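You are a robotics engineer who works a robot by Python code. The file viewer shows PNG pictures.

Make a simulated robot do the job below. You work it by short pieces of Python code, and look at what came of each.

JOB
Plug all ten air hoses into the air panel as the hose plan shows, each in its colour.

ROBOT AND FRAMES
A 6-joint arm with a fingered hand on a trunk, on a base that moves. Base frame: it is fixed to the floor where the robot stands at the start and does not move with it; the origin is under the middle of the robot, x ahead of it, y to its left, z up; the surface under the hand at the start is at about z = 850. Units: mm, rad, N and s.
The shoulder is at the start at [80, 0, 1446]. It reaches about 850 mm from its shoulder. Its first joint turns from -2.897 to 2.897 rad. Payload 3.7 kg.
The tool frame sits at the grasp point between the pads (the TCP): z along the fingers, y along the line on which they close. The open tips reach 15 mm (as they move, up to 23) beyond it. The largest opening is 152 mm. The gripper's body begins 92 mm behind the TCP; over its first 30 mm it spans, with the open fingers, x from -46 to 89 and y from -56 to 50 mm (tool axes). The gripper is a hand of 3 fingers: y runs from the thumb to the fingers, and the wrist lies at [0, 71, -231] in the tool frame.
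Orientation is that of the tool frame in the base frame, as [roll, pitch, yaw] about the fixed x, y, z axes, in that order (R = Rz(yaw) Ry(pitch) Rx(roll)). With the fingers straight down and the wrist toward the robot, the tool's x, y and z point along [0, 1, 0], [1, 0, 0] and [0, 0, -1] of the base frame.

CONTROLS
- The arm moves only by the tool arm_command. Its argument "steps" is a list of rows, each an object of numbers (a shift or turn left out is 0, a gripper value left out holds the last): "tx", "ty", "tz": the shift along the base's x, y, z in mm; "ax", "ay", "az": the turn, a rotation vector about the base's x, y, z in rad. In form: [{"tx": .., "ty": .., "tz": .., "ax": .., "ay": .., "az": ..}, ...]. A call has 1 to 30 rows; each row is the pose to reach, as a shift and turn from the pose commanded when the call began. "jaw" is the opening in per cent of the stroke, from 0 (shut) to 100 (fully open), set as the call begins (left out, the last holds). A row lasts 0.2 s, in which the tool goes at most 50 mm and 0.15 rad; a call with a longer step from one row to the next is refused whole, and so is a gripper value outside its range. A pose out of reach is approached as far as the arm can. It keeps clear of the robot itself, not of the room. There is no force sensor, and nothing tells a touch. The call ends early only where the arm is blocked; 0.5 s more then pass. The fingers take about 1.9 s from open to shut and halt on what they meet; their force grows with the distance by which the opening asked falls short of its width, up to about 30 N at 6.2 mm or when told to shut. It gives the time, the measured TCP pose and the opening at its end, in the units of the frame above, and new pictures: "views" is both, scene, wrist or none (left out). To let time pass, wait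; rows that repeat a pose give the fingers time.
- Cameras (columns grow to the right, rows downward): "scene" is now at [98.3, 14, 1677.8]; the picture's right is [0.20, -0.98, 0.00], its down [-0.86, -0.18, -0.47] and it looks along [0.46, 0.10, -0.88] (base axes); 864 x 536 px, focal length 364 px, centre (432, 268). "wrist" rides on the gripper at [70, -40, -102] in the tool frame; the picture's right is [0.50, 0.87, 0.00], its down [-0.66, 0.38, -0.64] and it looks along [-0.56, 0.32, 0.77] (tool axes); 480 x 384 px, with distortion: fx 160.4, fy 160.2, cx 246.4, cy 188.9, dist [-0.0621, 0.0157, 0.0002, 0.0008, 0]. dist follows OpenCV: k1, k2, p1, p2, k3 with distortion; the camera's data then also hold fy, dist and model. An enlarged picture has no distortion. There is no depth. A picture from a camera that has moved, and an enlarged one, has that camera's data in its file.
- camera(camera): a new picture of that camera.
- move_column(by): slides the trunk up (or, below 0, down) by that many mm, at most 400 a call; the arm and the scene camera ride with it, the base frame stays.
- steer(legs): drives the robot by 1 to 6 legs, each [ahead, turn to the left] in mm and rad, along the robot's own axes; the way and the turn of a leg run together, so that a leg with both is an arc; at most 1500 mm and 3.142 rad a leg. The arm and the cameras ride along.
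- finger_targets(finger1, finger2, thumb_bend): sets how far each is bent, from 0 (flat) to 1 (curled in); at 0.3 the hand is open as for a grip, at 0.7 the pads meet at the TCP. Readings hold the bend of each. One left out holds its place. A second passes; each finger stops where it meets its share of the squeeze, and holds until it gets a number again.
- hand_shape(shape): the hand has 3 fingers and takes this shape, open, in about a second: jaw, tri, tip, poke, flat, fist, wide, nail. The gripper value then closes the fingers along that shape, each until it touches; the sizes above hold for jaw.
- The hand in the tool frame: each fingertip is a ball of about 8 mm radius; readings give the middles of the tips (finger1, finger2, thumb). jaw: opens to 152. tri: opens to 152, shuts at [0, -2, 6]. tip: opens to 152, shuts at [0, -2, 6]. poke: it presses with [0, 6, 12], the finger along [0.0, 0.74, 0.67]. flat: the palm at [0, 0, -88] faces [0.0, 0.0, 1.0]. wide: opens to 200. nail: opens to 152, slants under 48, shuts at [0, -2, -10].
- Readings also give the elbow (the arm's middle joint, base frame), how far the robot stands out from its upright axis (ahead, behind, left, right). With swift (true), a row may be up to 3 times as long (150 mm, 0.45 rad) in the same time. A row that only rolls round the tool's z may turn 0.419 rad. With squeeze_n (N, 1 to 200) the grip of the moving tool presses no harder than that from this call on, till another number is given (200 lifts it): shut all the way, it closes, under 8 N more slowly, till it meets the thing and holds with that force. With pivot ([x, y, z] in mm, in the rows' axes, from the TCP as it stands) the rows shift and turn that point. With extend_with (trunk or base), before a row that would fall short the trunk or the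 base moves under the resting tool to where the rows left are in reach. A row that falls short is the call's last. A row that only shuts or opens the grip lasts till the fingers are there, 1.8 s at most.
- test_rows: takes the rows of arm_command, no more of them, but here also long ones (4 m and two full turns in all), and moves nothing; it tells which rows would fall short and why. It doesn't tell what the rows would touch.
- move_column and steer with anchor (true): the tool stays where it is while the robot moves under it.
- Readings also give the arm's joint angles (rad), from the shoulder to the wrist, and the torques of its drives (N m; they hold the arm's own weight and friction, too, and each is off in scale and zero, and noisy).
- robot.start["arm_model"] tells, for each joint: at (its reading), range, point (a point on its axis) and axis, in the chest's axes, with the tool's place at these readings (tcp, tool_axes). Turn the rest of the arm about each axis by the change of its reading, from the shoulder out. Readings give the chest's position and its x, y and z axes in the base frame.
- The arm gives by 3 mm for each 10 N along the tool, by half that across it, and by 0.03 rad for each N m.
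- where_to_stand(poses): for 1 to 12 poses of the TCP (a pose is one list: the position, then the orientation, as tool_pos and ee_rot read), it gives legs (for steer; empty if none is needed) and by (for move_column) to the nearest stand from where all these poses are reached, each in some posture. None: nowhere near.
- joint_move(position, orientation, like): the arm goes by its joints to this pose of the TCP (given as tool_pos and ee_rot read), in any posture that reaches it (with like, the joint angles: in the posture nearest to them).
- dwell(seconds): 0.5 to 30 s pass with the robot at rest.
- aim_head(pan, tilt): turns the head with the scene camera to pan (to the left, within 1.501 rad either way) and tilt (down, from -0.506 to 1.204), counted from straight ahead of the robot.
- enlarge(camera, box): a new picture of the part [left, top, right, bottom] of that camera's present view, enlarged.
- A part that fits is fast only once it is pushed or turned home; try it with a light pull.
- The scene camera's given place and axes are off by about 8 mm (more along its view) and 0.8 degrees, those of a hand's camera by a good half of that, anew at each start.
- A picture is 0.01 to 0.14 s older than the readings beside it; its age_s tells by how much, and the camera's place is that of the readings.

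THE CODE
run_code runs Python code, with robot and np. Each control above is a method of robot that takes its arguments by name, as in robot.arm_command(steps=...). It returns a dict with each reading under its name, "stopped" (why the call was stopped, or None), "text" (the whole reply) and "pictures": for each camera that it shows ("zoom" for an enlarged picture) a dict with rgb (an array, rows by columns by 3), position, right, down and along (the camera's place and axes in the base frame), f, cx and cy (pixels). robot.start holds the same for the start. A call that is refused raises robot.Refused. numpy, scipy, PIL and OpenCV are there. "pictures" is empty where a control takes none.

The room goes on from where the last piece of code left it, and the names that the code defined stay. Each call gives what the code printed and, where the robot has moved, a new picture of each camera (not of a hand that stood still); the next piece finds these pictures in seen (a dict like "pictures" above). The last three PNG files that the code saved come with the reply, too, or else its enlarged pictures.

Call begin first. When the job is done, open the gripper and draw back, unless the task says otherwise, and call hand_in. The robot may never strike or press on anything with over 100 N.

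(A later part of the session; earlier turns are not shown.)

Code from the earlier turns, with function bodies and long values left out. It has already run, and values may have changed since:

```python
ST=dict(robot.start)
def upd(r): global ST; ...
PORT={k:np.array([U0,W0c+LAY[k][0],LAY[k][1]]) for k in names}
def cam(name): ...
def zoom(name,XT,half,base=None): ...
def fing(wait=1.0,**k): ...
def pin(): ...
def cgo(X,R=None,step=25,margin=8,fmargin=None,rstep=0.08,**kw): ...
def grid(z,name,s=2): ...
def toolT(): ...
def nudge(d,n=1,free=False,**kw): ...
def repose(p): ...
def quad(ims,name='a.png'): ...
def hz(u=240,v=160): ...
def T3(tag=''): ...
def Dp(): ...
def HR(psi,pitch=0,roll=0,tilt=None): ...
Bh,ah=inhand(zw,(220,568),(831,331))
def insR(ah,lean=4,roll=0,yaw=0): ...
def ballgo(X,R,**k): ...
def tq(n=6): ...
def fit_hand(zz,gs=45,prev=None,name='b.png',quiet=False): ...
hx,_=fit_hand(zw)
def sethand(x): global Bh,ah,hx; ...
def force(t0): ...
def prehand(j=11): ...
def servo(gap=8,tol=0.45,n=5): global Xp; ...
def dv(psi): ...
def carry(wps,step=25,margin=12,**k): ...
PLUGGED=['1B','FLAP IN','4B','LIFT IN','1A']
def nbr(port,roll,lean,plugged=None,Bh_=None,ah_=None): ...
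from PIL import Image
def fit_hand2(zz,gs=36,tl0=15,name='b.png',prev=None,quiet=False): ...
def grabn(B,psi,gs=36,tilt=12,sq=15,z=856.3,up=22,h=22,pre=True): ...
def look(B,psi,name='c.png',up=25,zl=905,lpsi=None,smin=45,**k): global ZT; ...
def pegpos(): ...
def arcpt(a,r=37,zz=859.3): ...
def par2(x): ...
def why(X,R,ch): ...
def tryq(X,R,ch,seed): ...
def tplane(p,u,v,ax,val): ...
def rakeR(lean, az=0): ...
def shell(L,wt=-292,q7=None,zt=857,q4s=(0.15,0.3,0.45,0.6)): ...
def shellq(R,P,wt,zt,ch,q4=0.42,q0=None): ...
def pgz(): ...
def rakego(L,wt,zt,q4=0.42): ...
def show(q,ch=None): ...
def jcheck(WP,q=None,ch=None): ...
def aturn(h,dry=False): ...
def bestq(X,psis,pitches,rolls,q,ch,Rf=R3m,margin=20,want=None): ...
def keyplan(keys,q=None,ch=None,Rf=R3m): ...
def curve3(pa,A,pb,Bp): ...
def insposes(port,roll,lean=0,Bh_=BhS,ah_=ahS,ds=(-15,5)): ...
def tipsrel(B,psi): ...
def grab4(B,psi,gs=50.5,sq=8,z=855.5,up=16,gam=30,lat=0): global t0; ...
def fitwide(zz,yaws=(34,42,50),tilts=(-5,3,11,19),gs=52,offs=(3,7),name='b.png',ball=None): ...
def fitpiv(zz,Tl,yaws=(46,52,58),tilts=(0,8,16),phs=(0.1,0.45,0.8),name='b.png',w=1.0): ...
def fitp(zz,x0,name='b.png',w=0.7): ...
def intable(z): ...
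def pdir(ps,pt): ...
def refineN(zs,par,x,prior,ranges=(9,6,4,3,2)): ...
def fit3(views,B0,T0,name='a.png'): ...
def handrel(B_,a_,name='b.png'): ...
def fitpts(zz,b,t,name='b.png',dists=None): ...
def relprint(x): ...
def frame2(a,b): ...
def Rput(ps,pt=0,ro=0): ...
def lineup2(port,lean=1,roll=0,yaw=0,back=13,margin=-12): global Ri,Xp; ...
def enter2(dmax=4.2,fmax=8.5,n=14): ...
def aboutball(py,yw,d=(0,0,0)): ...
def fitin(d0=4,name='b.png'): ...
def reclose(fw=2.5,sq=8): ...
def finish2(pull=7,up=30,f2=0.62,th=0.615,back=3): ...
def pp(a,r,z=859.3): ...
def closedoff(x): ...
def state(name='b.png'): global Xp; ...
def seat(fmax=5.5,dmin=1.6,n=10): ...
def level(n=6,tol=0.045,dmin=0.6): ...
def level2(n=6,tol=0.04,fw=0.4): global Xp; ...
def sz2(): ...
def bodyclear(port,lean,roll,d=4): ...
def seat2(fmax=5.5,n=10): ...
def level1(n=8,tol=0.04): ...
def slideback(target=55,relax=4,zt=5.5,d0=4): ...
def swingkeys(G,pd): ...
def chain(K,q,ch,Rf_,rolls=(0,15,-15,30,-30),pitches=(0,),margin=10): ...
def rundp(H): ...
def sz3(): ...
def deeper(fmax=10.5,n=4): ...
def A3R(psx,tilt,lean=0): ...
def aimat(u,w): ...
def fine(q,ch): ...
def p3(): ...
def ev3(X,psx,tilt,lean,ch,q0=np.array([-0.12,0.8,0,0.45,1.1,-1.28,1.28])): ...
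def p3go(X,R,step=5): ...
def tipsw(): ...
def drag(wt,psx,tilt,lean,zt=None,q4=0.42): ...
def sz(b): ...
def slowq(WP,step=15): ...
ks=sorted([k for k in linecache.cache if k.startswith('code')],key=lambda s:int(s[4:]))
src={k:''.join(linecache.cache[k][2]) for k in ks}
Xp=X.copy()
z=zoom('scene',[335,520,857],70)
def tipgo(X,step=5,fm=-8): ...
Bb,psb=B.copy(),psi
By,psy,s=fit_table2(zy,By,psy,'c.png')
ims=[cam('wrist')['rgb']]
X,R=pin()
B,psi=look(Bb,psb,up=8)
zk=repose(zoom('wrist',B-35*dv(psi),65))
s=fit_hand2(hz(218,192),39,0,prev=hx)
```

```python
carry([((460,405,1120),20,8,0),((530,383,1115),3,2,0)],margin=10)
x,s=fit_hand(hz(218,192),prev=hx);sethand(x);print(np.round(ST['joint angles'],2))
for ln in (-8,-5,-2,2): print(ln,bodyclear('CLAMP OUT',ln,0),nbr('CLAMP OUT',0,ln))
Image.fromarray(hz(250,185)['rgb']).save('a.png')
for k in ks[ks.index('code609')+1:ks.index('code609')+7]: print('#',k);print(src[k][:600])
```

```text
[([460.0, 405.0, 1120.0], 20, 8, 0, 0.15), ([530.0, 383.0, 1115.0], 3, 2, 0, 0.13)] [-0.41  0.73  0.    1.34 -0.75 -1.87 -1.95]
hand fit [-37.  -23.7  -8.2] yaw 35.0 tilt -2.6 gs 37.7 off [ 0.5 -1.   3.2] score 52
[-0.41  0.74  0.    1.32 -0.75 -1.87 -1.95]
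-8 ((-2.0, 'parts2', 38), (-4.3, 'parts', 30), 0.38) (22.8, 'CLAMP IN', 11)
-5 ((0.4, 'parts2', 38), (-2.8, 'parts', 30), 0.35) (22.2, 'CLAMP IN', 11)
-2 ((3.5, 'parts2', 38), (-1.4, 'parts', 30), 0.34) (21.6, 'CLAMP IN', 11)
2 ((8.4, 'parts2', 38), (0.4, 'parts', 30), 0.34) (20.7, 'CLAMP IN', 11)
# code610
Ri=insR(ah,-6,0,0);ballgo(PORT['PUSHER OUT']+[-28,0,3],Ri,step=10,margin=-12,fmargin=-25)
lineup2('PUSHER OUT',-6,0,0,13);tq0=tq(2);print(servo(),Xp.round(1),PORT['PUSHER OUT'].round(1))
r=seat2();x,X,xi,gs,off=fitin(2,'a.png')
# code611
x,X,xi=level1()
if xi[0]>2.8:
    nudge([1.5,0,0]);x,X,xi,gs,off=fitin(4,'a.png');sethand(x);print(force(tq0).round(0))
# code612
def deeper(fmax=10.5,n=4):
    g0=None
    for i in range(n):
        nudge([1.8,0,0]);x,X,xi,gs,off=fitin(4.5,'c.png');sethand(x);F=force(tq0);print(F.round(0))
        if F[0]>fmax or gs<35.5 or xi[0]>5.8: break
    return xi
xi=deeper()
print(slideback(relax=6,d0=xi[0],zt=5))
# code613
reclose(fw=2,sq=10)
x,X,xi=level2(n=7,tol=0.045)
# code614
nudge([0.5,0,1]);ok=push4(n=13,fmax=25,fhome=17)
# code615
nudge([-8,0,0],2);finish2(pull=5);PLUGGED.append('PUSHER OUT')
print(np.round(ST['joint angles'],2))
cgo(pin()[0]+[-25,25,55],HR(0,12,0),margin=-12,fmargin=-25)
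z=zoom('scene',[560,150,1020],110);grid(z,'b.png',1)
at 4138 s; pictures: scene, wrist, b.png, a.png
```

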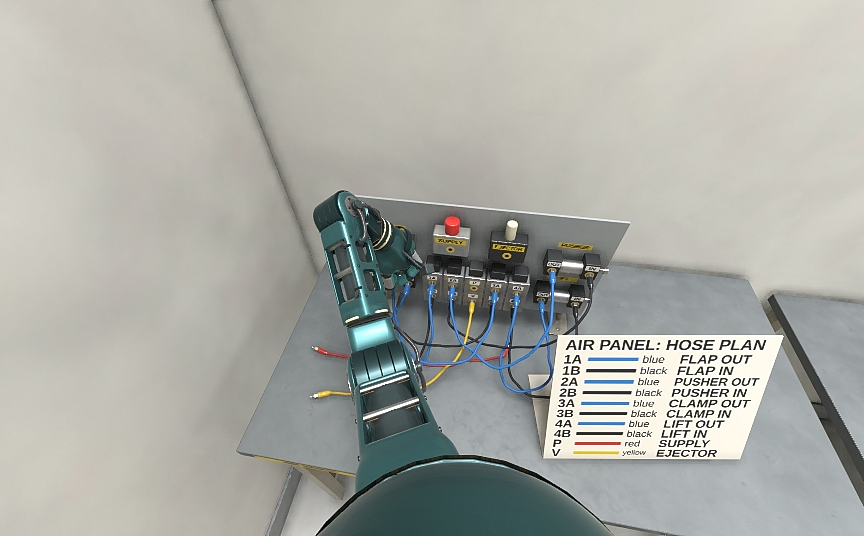

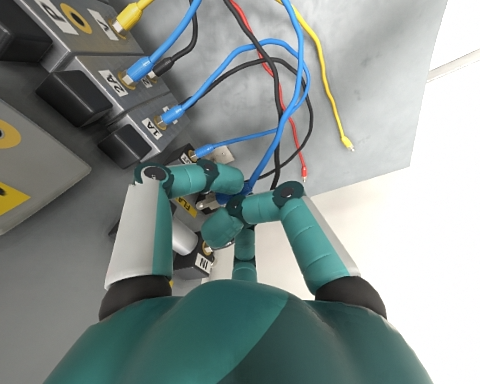

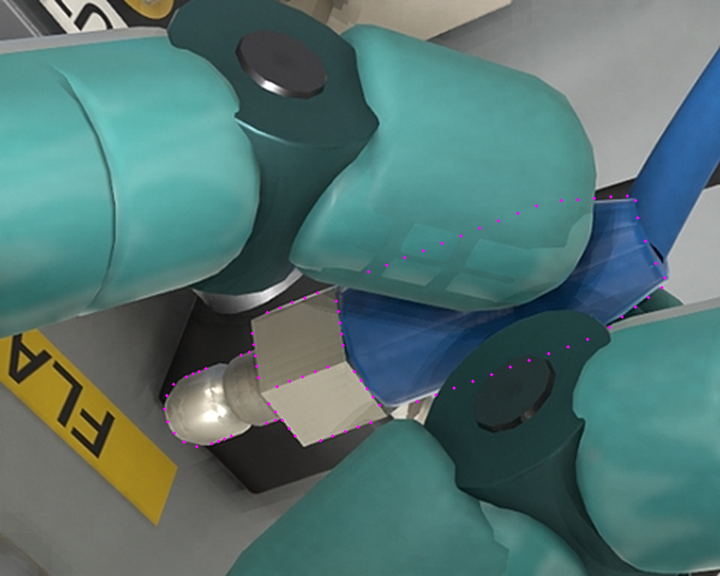

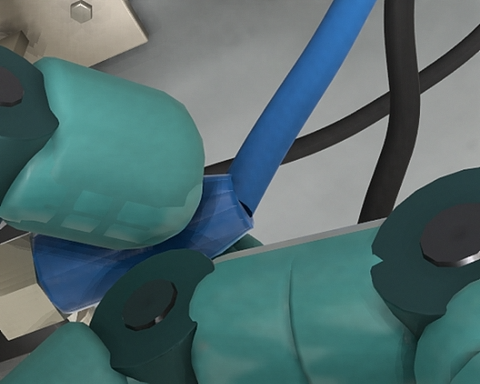

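```python
Ri=insR(ah,-2,0,0);ballgo(PORT['CLAMP OUT']+[-28,0,3],Ri,step=10,margin=-12,fmargin=-25)
lineup2('CLAMP OUT',-2,0,0,13);tq0=tq(2);print(servo(),Xp.round(1),PORT['CLAMP OUT'].round(1));Image.fromarray(hz(205,200)['rgb']).save('c.png')
r=seat2();x,X,xi,gs,off=fitin(2,'a.png')
```

```text
ring [ 618.2  380.7 1103.9] 57
hand fit [-37.3 -23.7  -8. ] yaw 35.3 tilt -2.7 gs 37.8 off [ 0.3 -0.7  3.5] score 51
dir [ 1.   -0.    0.01]
servo err [-0.1  0.  -0.3]
True [ 617.7  380.8 1103.6] [ 618.9  380.8 1103.9]
depth ([-2.4, -1.0, 1.4], 51) cmd [-2.7 -0.8  0.6] dir [ 1.    0.01 -0.01] s 47 F [1. 0. 0.] D 23.4
depth ([-0.6, -0.6, 0.9], 52) cmd [-0.5 -0.9  0.8] dir [ 1.   -0.03  0.03] s 45 F [ 3. -0.  0.] D 23.4
depth ([-0.2, -0.6, 0.9], 49) cmd [ 0.9 -0.6  1. ] dir [ 1.   -0.03  0.04] s 41 F [4. 0. 0.] D 23.4
depth ([0.3, -1.1, 1.4], 45) cmd [ 2.5 -1.2  1.4] dir [ 1.   -0.05  0.06] s 39 F [4. 0. 1.] D 23.4
depth ([0.6, -0.9, 1.3], 36) cmd [ 3.5 -1.4  0.7] dir [ 1.   -0.05  0.04] s 43 F [ 5. -1.  1.] D 23.4
depth ([1.9, -1.3, 1.6], 21) cmd [ 4.9 -1.3  0.5] dir [ 1.   -0.05  0.02] s 38 F [ 5. -0.  1.] D 23.4
depth ([2.4, -1.2, 1.4], 19) cmd [ 5.9 -1.6  1. ] dir [ 1.   -0.06  0.03] s 38 F [ 8. -0.  1.] D 23.4
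in [ 3.73 -0.07  0.06  0.04] score 38 gs 37.7 lat 2.0 z 6.8 off(world) [ 0.5  1.5 -6.8] ring [ 3.5 -0.3 -0.5] D 23.4
at 4148 s; pictures: scene, wrist, c.png, b.png, a.png
```

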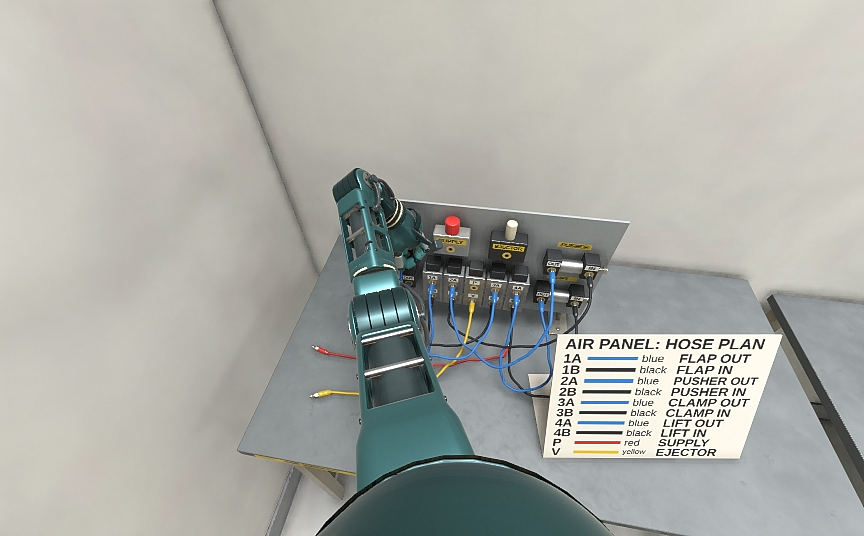

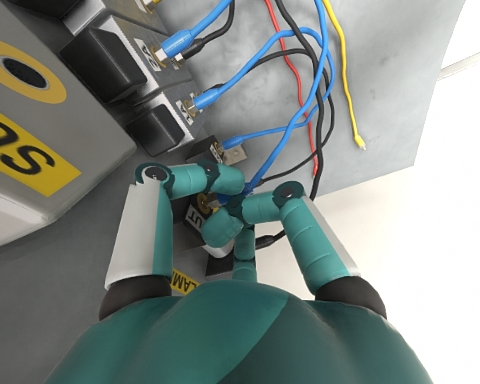

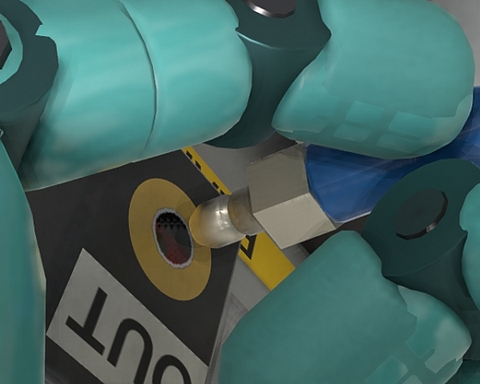

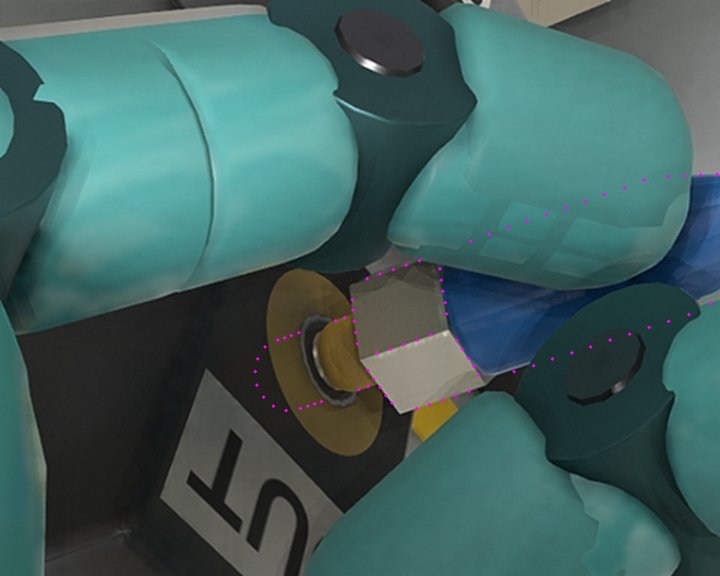

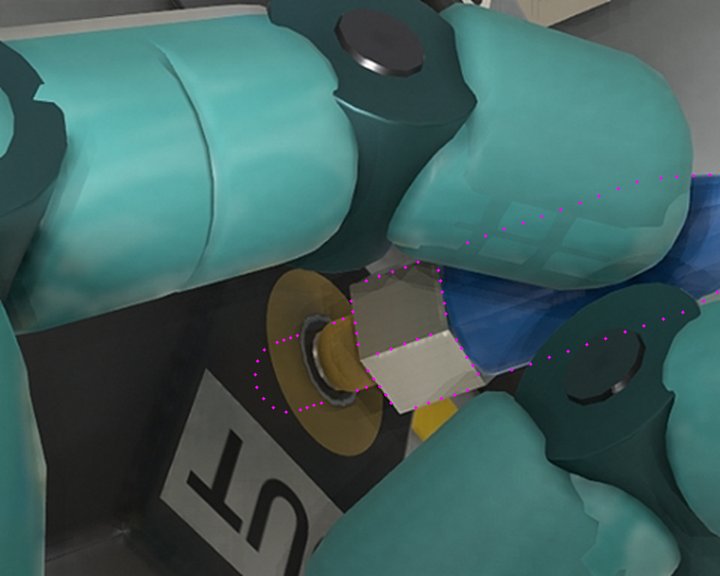

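```python
sethand(x);nudge([0,-1.5,1.2]);x,X,xi,gs,off=fitin(3.7,'a.png');sethand(x);print(force(tq0).round(0))
xi=deeper(n=3)
```

```text
in [ 4.27 -0.06  0.04  0.03] score 37 gs 38.0 lat 2.8 z 7.7 off(world) [ 0.5  2.2 -7.7] ring [ 3.3 -0.9 -0.8] D 23.4
[ 7. -1.  2.]
in [ 4.65 -0.05  0.05  0.01] score 37 gs 37.6 lat 2.3 z 7.1 off(world) [ 0.4  1.7 -7.1] ring [ 4.3 -1.1 -0.1] D 23.4
[ 9. -1.  2.]
in [ 5.08 -0.05  0.06  1.06] score 36 gs 37.3 lat 2.7 z 7.6 off(world) [ 0.6  2.1 -7.6] ring [ 5.5 -0.7 -0. ] D 23.4
[11. -1.  1.]
at 4150 s; pictures: scene, wrist, a.png, c.png
```

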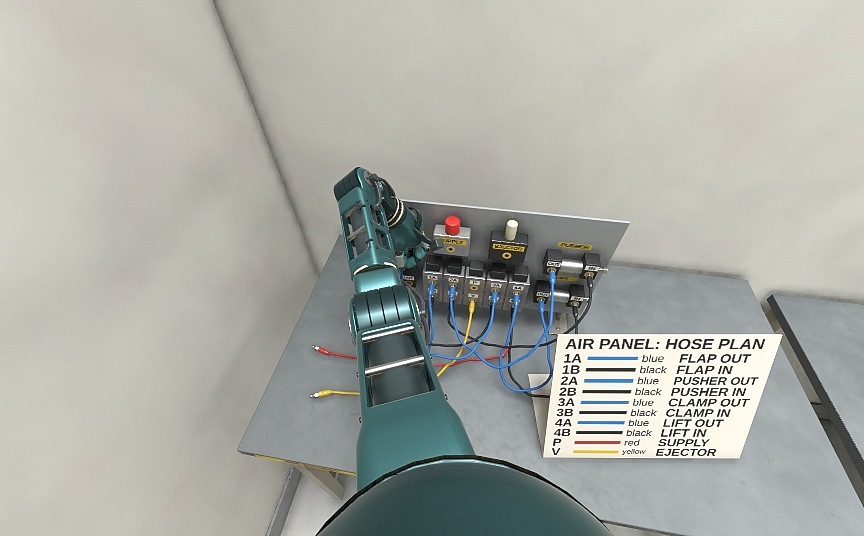

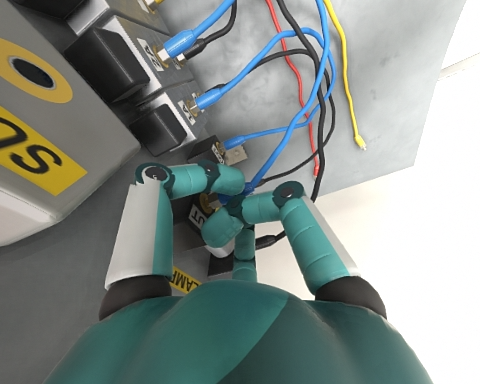

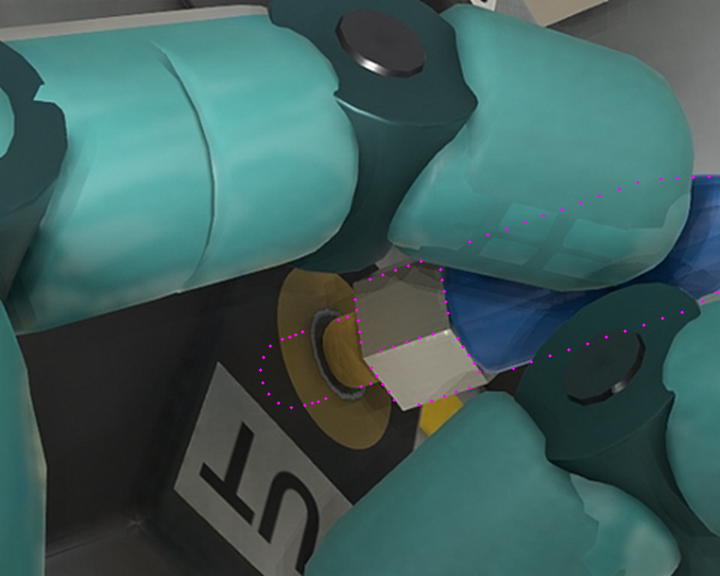

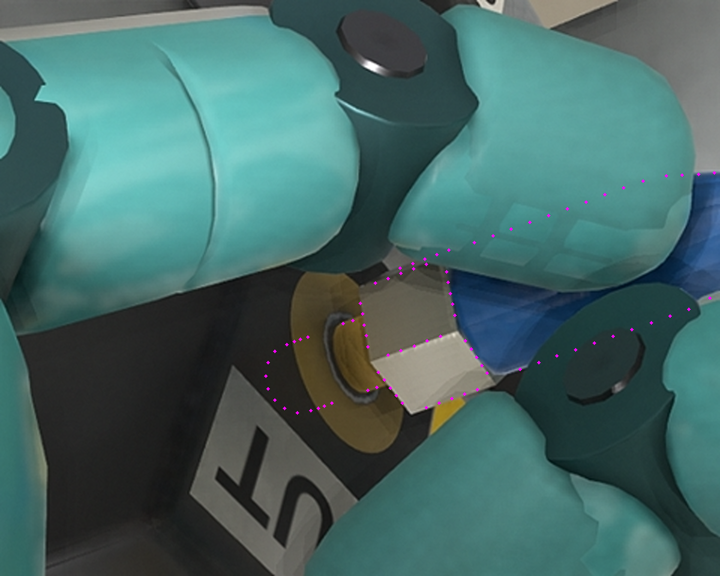

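```python
ok=slideback(relax=6,d0=xi[0],zt=5);print(ok);Image.fromarray(hz(250,185)['rgb']).save('c.png')
```

```text
in [ 4.96 -0.01  0.04  1.06] score 40 gs 37.3 lat 1.5 z 6.7 off(world) [ 0.3  1.3 -6.7] ring [-0.3 -0.2 -0.4] D 23.6
in [ 4.91 -0.    0.06  1.08] score 38 gs 37.7 lat 1.3 z 6.6 off(world) [ 0.4  1.1 -6.6] ring [-2.6  0.1 -0.3] D 23.6
in [4.77 0.   0.05 1.06] score 39 gs 38.4 lat 1.1 z 5.6 off(world) [ 0.3  0.9 -5.6] ring [-3.8 -0.2 -0.2] D 23.5
in [ 4.71 -0.    0.05  2.09] score 41 gs 45.1 lat 0.2 z 5.6 off(world) [ 0.3 -0.1 -5.7] ring [-0.8 -0.7 -0.7] D 23.0
in [ 4.74 -0.01  0.05  2.09] score 46 gs 46.5 lat 0.5 z 5.8 off(world) [ 0.3  0.2 -5.9] ring [-2.2 -0.6 -1.2] D 23.0
in [4.68 0.01 0.05 3.14] score 46 gs 50.6 lat -0.1 z 4.7 off(world) [ 0.2 -0.7 -4.7] ring [-1.8 -0.2 -0.4] D 21.1
in [4.64 0.01 0.05 3.15] score 43 gs 53.3 lat 0.9 z 5.4 off(world) [ 0.3  0.1 -5.5] ring [-1.2  0.4 -0.9] D 20.0
in [4.69 0.01 0.05 4.2 ] score 47 gs 54.9 lat 0.3 z 5.2 off(world) [ 0.3 -0.4 -5.3] ring [-1.6 -0.3 -0.7] D 20.0
[ 1. -0. -1.] [[-18.8, -10.9, -47.2], [-13.7, 6.6, -8.1], [-0.2, -8.0, -10.6]]
True
at 4156 s; pictures: scene, wrist, a.png, b.png, c.png
```

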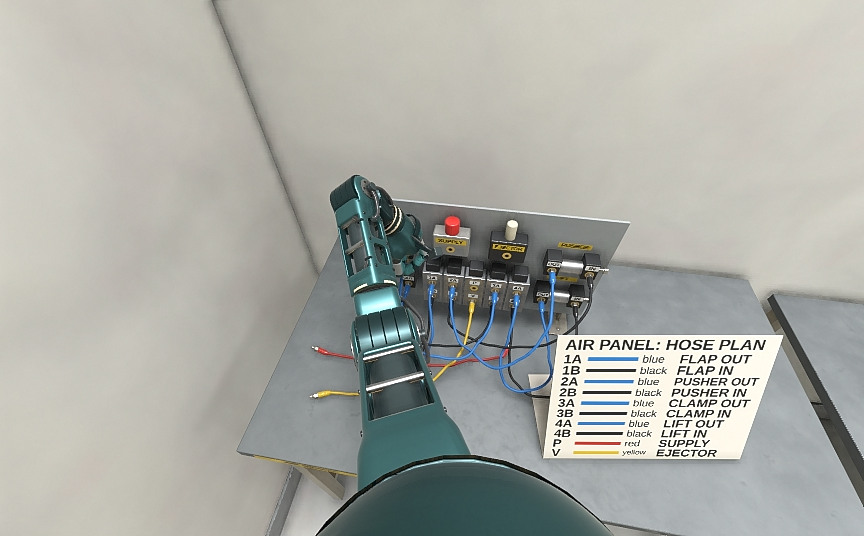

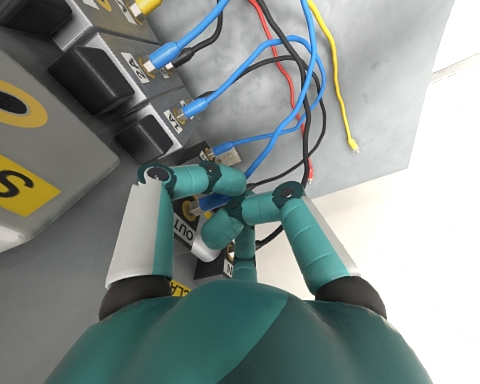

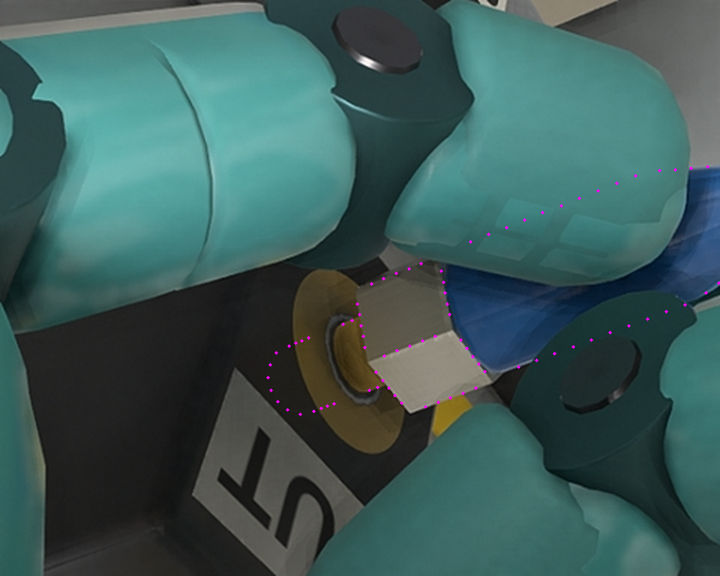

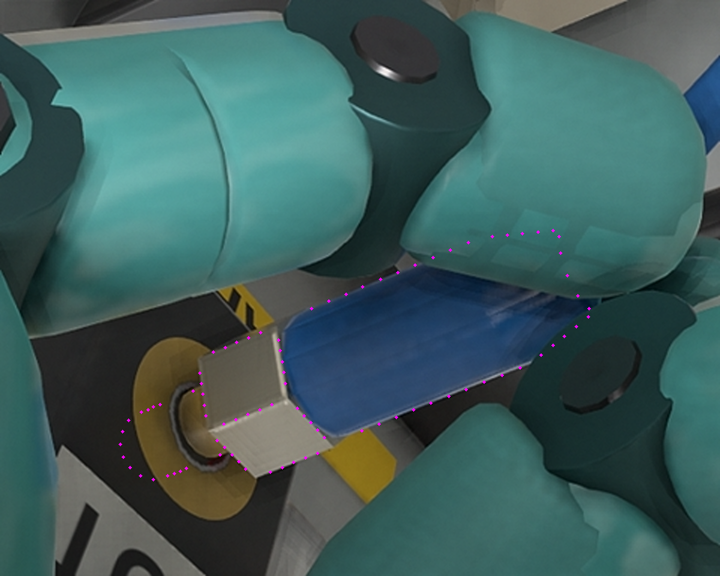

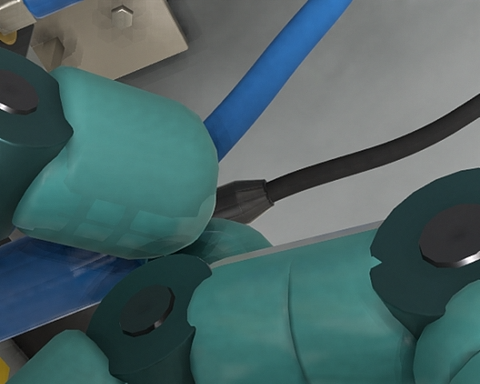

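```python
reclose(fw=2,sq=10)
x,X,xi=level2(n=7,tol=0.045)
```

```text
13.9 4156.7 0.0 [0.84, 0.73, 0.85] [[-6.6, -3.5, -20.4], [-8.6, 4.3, -8.8], [0.2, -6.4, -7.9]]
13.3 4158.9 31.0 [1.0, 0.73, 0.65] [[-19.4, -11.5, -47.1], [-7.2, 4.7, -5.4], [0.9, -5.8, -5.7]]
in [4.64 0.02 0.07 4.19] score 43 gs 56.4 lat 0.9 z 3.2 off(world) [ 0.2  0.9 -3.2] ring [-1.5 -0.6 -1.2] D 13.3
in [4.62 0.01 0.07 4.19] score 42 gs 56.1 lat 1.0 z 3.9 off(world) [ 0.3  0.9 -3.9] ring [-1.4 -0.2 -0.2] D 13.3
[ 1. -1. -1.]
in [4.6  0.   0.05 5.23] score 36 gs 55.8 lat 0.3 z 5.3 off(world) [ 0.3 -0.  -5.4] ring [-1.2 -0.8 -0.1] D 10.1
[ 1. -0.  1.]
in [ 4.53 -0.01  0.02  4.18] score 34 gs 55.7 lat 0.3 z 5.0 off(world) [ 0.1  0.1 -5. ] ring [-1.  -1.3 -0.1] D 10.1
[2. 0. 1.]
at 4161 s; pictures: scene, wrist, b.png
```

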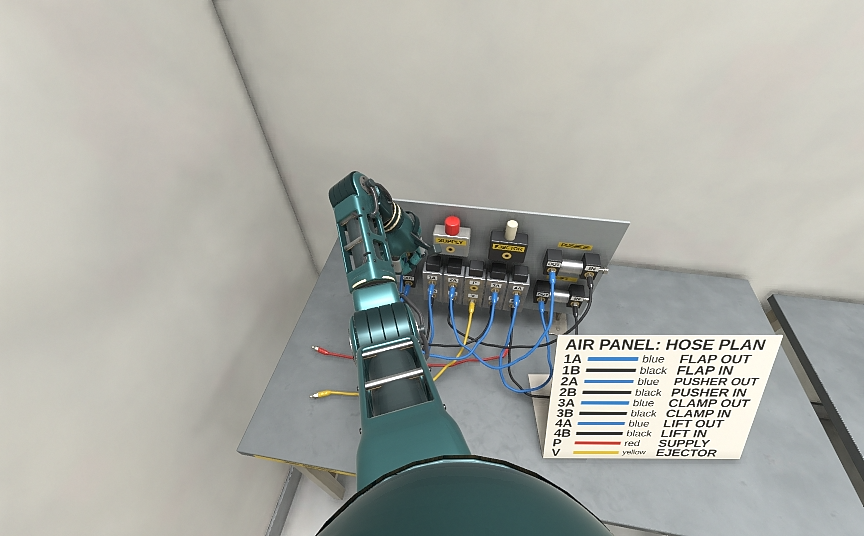

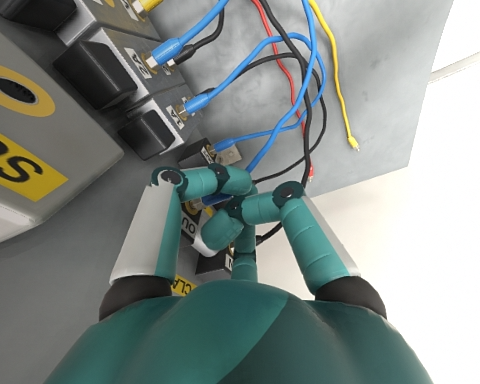

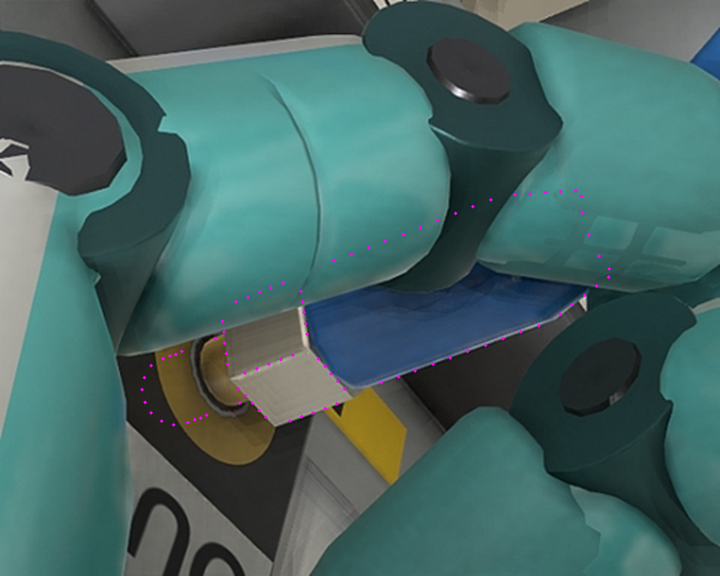

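```python
nudge([1.5,0,-1.2]);x,X,xi,gs,off=fitin(4.5,'b.png');sethand(x);print(force(tq0).round(0))
for i in range(3):
    nudge([1.8,np.clip(gs*xi[1]*0.5,-1,1),np.clip(gs*(xi[2]-0.03)*0.5,-1,1)]);x,X,xi,gs,off=fitin(xi[0],'b.png');sethand(x);print(force(tq0).round(0))
```

```text
in [ 4.66 -0.01  0.03  4.19] score 36 gs 55.3 lat 0.5 z 5.0 off(world) [ 0.2  0.3 -5. ] ring [ 0.  -1.3 -0.5] D 10.1
[ 5. -1.  1.]
in [ 4.67 -0.01  0.03  4.18] score 35 gs 55.2 lat 0.5 z 4.9 off(world) [ 0.1  0.3 -4.9] ring [ 1.7 -1.4 -0.6] D 10.1
[ 8. -0. -1.]
in [4.75 0.01 0.05 4.19] score 37 gs 55.0 lat 0.6 z 5.4 off(world) [ 0.2  0.4 -5.4] ring [ 3.3 -0.8 -0.1] D 10.1
[ 9.  0. -1.]
in [5.02 0.01 0.01 5.24] score 34 gs 54.7 lat 0.5 z 5.0 off(world) [ 0.1  0.3 -5. ] ring [ 4.4 -0.7 -1.2] D 10.1
[11.  0. -1.]
at 4163 s; pictures: scene, wrist, b.png
```

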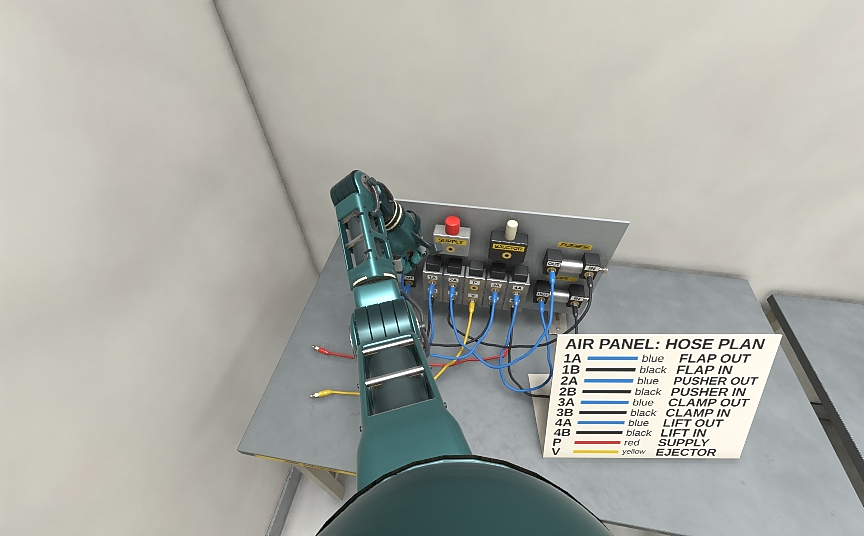

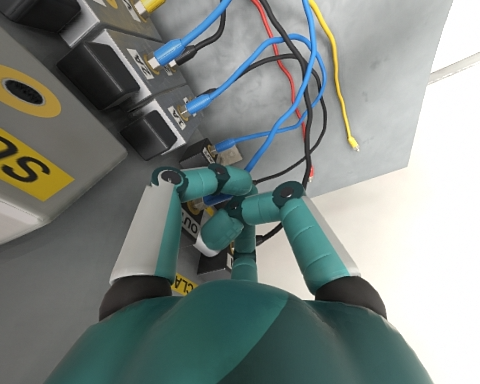

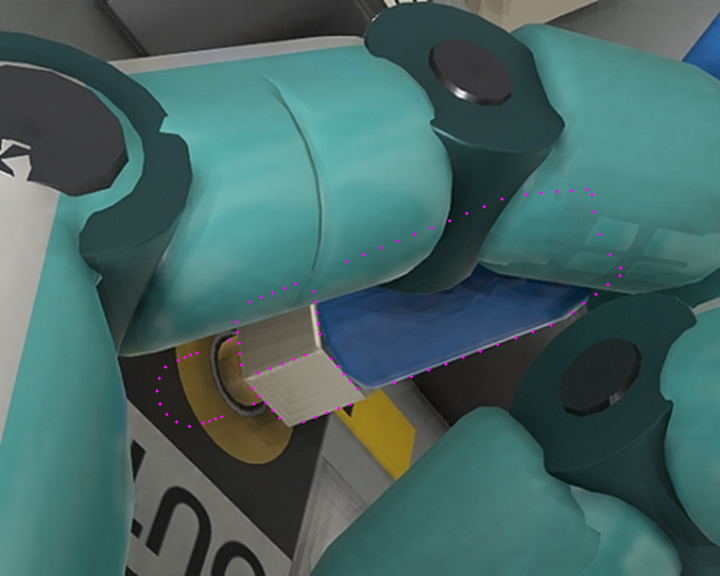

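```python
def push5(n=7,fmax=25):
    global x,X,xi,gs,off
    for i in range(n):
        d0=xi[0];nudge([1.8,np.clip(gs*xi[1]*0.5,-1,1),np.clip(gs*(xi[2]-0.02)*0.5,-1,1)]);x,X,xi,gs,off=fitin(d0+1.2,'b.png');sethand(x);F=force(tq0);print(F.round(0))
        if np.linalg.norm(F)>fmax or xi[0]>9.2 or off[2]<-9 or abs(xi[2])>0.12: break
push5()
```

```text
in [5.25 0.01 0.04 5.23] score 36 gs 54.5 lat 0.5 z 5.1 off(world) [ 0.2  0.3 -5.1] ring [ 5.8 -0.4 -0.2] D 10.1
[14. -0. -1.]
in [5.92 0.   0.05 6.29] score 37 gs 54.5 lat 1.0 z 5.6 off(world) [ 0.3  0.7 -5.7] ring [ 7.1 -0.1  0.3] D 10.1
[15. -0. -0.]
in [ 6.53 -0.01  0.05  6.29] score 37 gs 54.6 lat 1.5 z 6.2 off(world) [ 0.3  1.2 -6.2] ring [ 8.4 -0.2  0.7] D 10.1
[16. -0.  0.]
in [ 9.82  0.02 -0.01  7.33] score 30 gs 54.2 lat 0.1 z 4.2 off(world) [-0.  -0.1 -4.2] ring [ 6.2 -0.3  0.3] D 10.1
[16. -0. -0.]
at 4165 s; pictures: scene, wrist, b.png
```

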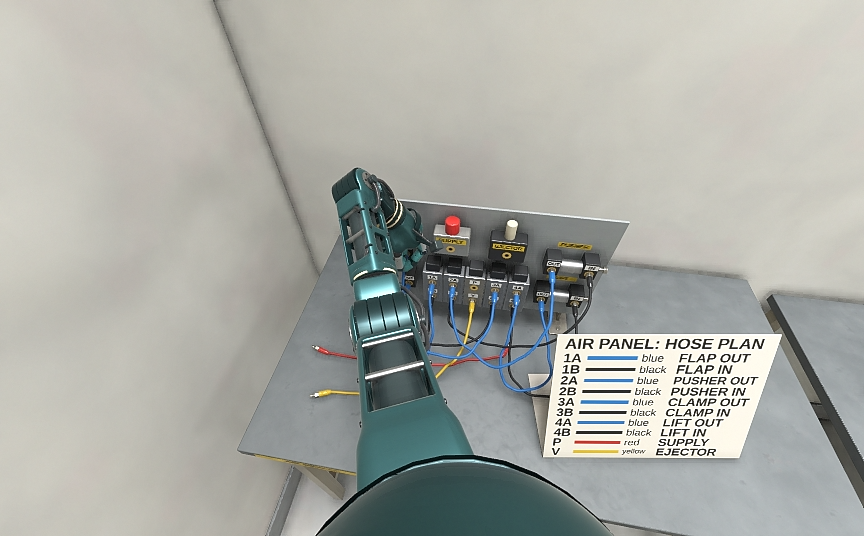

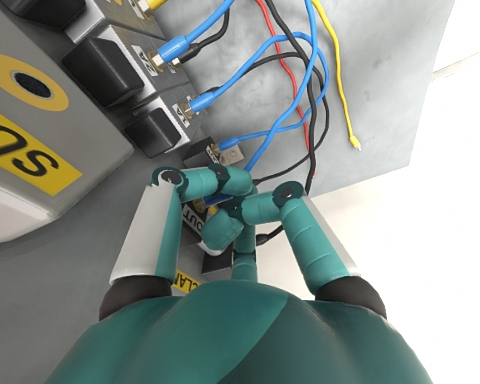

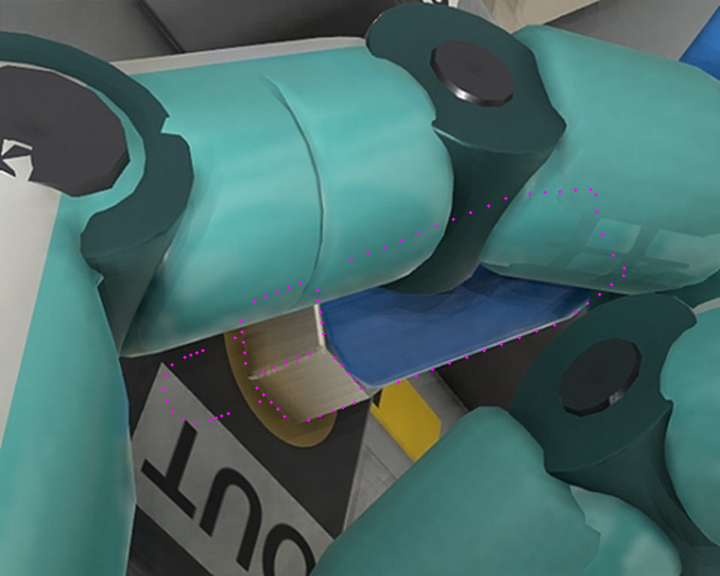

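```python
nudge([1.8,0,0]);x,X,xi,gs,off=fitin(10,'b.png');print(force(tq0).round(0))
nudge([-9,0,0],2);fing(finger2=0.64,thumb_bend=0.58,wait=0.5);T3(Dp())
x,X,xi,gs,off=fitin(10,'b.png');g,o=closedoff(x)
ims=[hz(215,195)['rgb']]
nudge([g-41,o[1],o[2]+1.5],3);print(force(tq0).round(0));ims.append(hz(215,195)['rgb']);x,X,xi,gs,off=fitin(10,'b.png');quad(ims)
```

```text
in [ 6.5   0.12 -0.15  7.32] score 30 gs 51.1 lat -5.8 z -1.6 off(world) [ 1.  -6.1  1.6] ring [ 8.1 -0.4  0.1] D 9.4
[19.  0.  0.]
34.5 4167.3 35.5 [1.0, 0.67, 0.58] [[-19.4, -11.5, -47.1], [-14.6, 8.2, 2.6], [0.1, -22.8, -0.9]]
in [10.05 -0.   -0.    7.34] score 43 gs 45.4 lat 3.8 z -2.3 off(world) [0.  4.1 2.3] ring [-2.8 -0.6 -0.1] D 34.5
closed gs 47.3 off [-1.2  1.2  8.4] world [-0.   1.6 -8.4]
[-0. -0.  1.]
in [10.24 -0.01  0.01  7.34] score 39 gs 40.0 lat -0.4 z -11.2 off(world) [-0.1  1.7 11.2] ring [-2.1 -0.1  0.5] D 38.2
at 4168 s; pictures: scene, wrist, b.png, a.png
```

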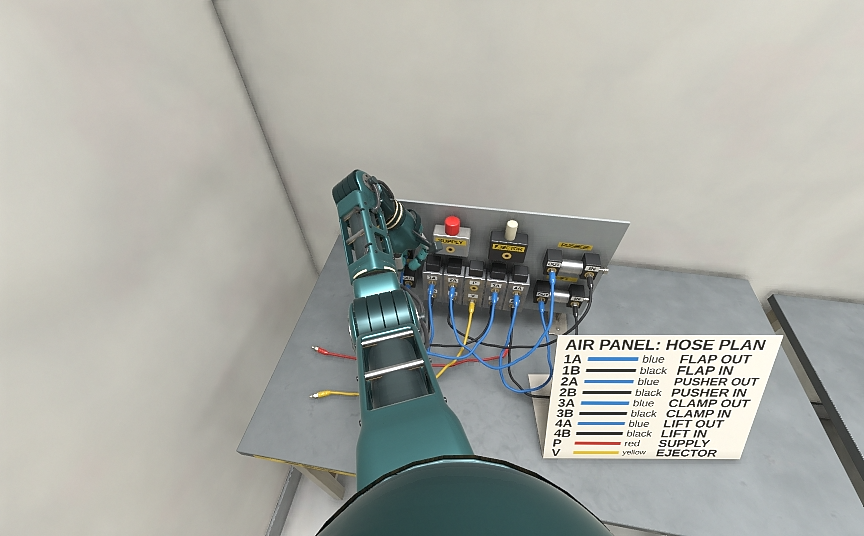

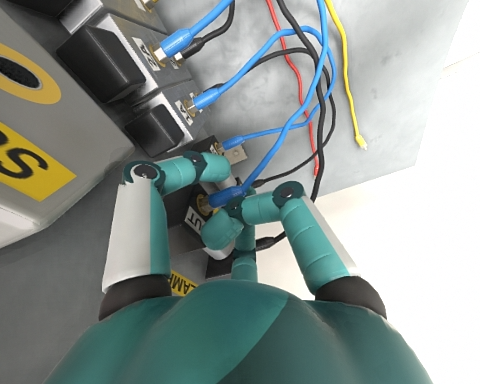

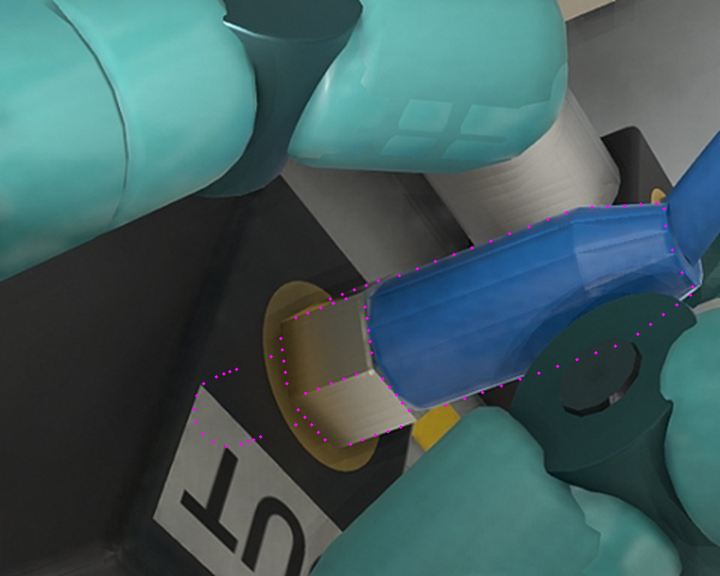

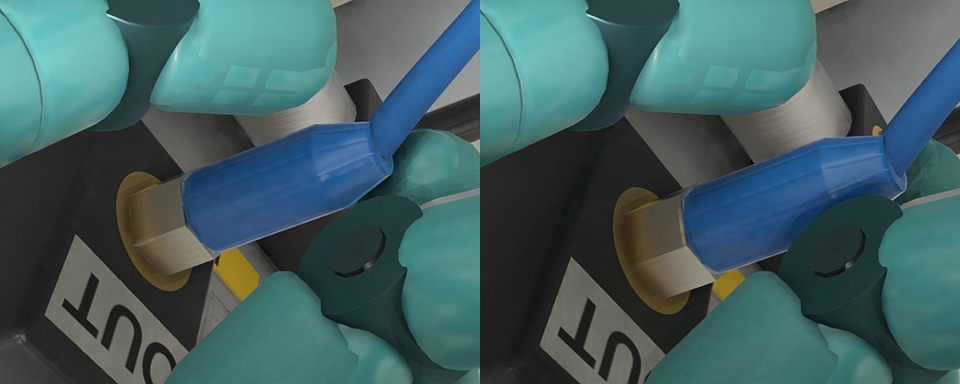

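```python
upd(robot.arm_command(steps=[{'tz':0.01}],jaw=0,squeeze_n=9));T3(Dp());F0=force(tq0);print(F0.round(0));ims=[hz(205,200)['rgb']]
for i in range(4):
    nudge([-2,0,0]);F=force(tq0);print(F.round(0),Dp())
    if F[0]<-4.5: break
ims.append(hz(205,200)['rgb']);nudge([2*i,0,0],2)
upd(robot.arm_command(steps=[{}]*4,jaw=16,squeeze_n=200));T3(Dp());ims.append(hz(205,200)['rgb'])
nudge([-4,0,0]);nudge(-30*toolT()[1][:,2],4);ims.append(zoom('wrist',Xp-[15,0,0],40)['rgb']);quad(ims)
```

```text
44.3 4168.9 11.5 [0.82, 0.57, 0.62] [[-4.3, -1.4, -18.0], [-31.7, 19.1, -1.6], [0.3, -11.1, -7.1]]
[ 0.  2. -4.]
[-1.  2. -4.] 36.0
[ 0.  2. -3.] 27.1
[ 1.  0. -1.] 21.5
[ 0. -0. -1.] 22.4
35.0 4174.0 24.1 [0.7, 0.69, 0.55] [[19.0, 9.7, -9.9], [-18.2, 9.9, -10.5], [0.1, -19.9, -9.3]]
at 4176 s; pictures: scene, wrist, a.png
```

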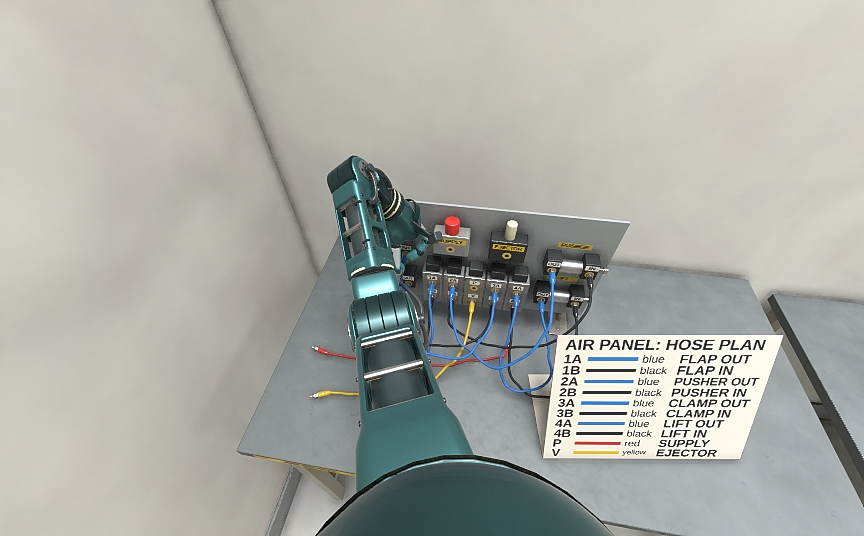

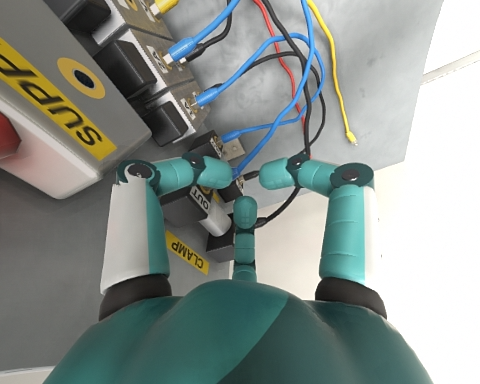

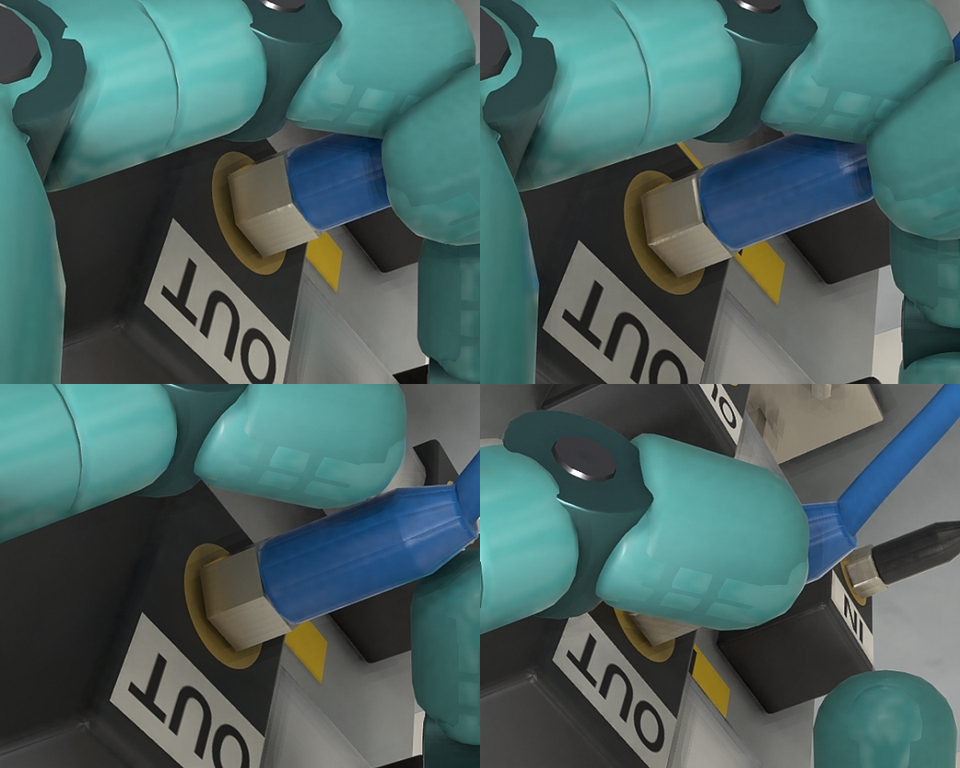

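```python
prehand(14);p,R=toolT()
tgt=Xp+[10-42,0,0];Mc=np.array([-6.9,-4,-9.8]);d=tgt+[0,0,1.0]-(p+R@Mc);print(d.round(1))
nudge([d[0],d[1],0]);nudge([0,0,d[2]],5);x,X,xi,gs,off=fitin(10,'b.png');g,o=closedoff(x);print(force(tq0).round(0))
nudge([g-42,o[1],o[2]+1.5]);reclose(fw=0,sq=12);ims=[hz(205,200)['rgb']];print(force(tq0).round(0))
for i in range(4):
    nudge([-2,0,0]);F=force(tq0);print(F.round(0),Dp())
    if F[0]<-4.5: break
ims.append(hz(205,200)['rgb']);quad(ims)
```

```text
31.5 4179.1 27.9 [1.0, 0.7, 0.57] [[-18.2, -9.9, -47.0], [-15.9, 8.9, -10.3], [-0.6, -18.6, -9.2]]
[  6.7   0.5 -30.5]
in [ 8.28 -0.01  0.06  8.41] score 40 gs 38.6 lat 0.2 z 3.4 off(world) [ 0.2  0.4 -3.4] ring [0. 0. 0.] D 31.5
closed gs 40.1 off [-0.6  0.2  3.6] world [ 0.2  0.5 -3.6]
[-1. -0.  2.]
22.7 4182.7 4.2 [0.83, 0.73, 0.6] [[-5.9, -2.6, -20.0], [-11.3, 6.9, -10.5], [-0.1, -12.8, -9.1]]
22.6 4187.3 0.0 [0.83, 0.73, 0.6] [[-6.0, -2.4, -18.4], [-11.3, 6.9, -10.5], [-0.3, -12.8, -10.3]]
[ 3.  1. -4.]
[-0.  1. -4.] 22.6
[-0.  1. -4.] 21.2
[ 0.  1. -3.] 21.2
[ 1.  0. -2.] 21.2
at 4190 s; pictures: scene, wrist, b.png, a.png
```

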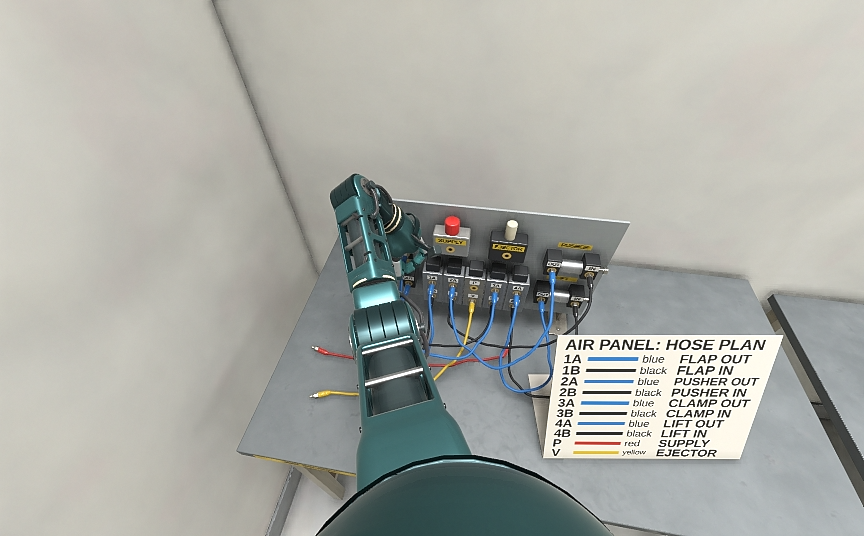

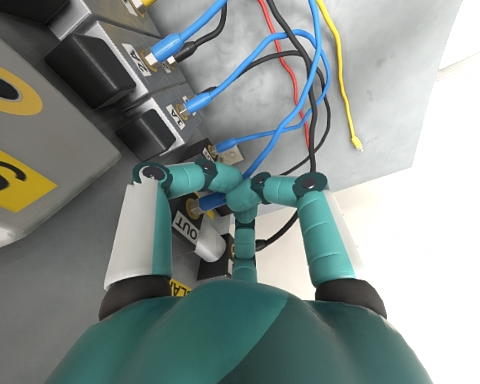

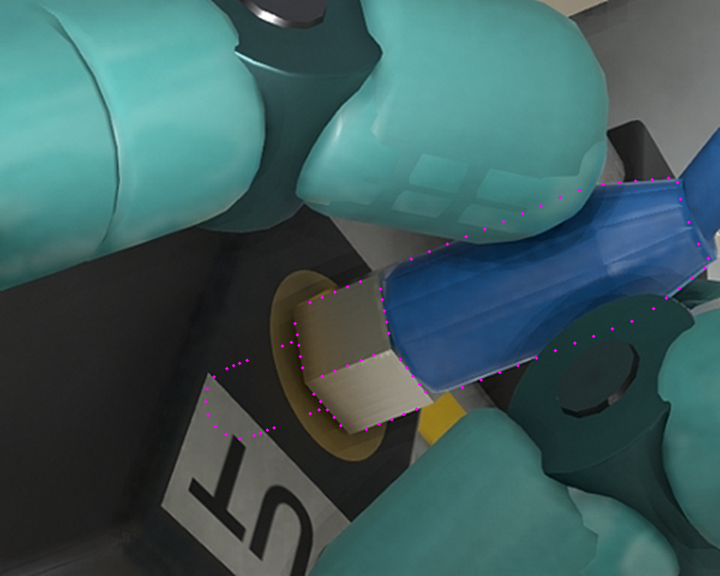

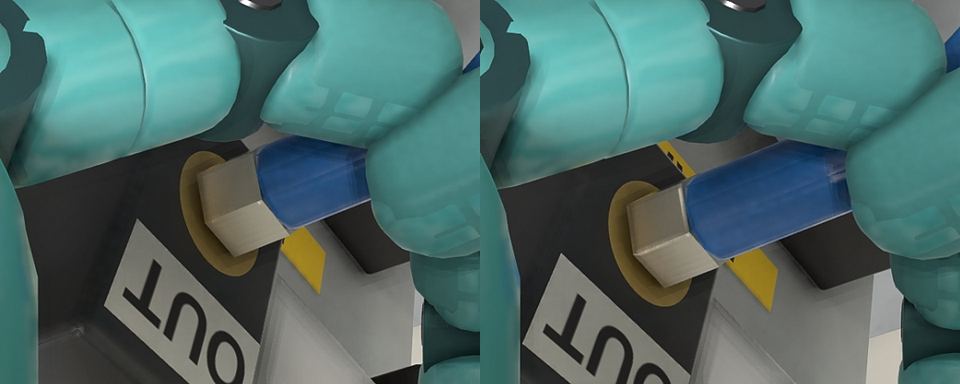

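```python
upd(robot.arm_command(steps=[{}]*4,jaw=16,squeeze_n=200));nudge([-3,0,0]);nudge(-30*toolT()[1][:,2],4)
PLUGGED.append('CLAMP OUT')
cgo(pin()[0]+[-60,0,40],HR(0,12,0),margin=-12,fmargin=-25)
cgo([400,440,1180],HR(10,20,0),margin=0,fmargin=0)
z=zoom('scene',[520,330,930],330);grid(z,'b.png',1.6)
```

```text
Traceback (most recent call last):
  File "code717", line 4, in <module>
    cgo([400,440,1180],HR(10,20,0),margin=0,fmargin=0)
    ~~~^^^^^^^^^^^^^^^^^^^^^^^^^^^^^^^^^^^^^^^^^^^^^^^
  File "code30", line 26, in cgo
    poses=cpath(X,R,step,rstep);qs=track(poses)
                                   ~~~~~^^^^^^^
  File "code30", line 14, in track
    assert e<1.0,('unreachable',p.round(),q2.round(2),e)
           ^^^^^
AssertionError: ('unreachable', array([ 434.,  420., 1166.]), array([-0.66,  0.53,  0.  ,  1.94, -1.01, -2.01, -2.05]), np.float64(2.663820999465658))
at 4194 s; pictures: scene, wrist
```

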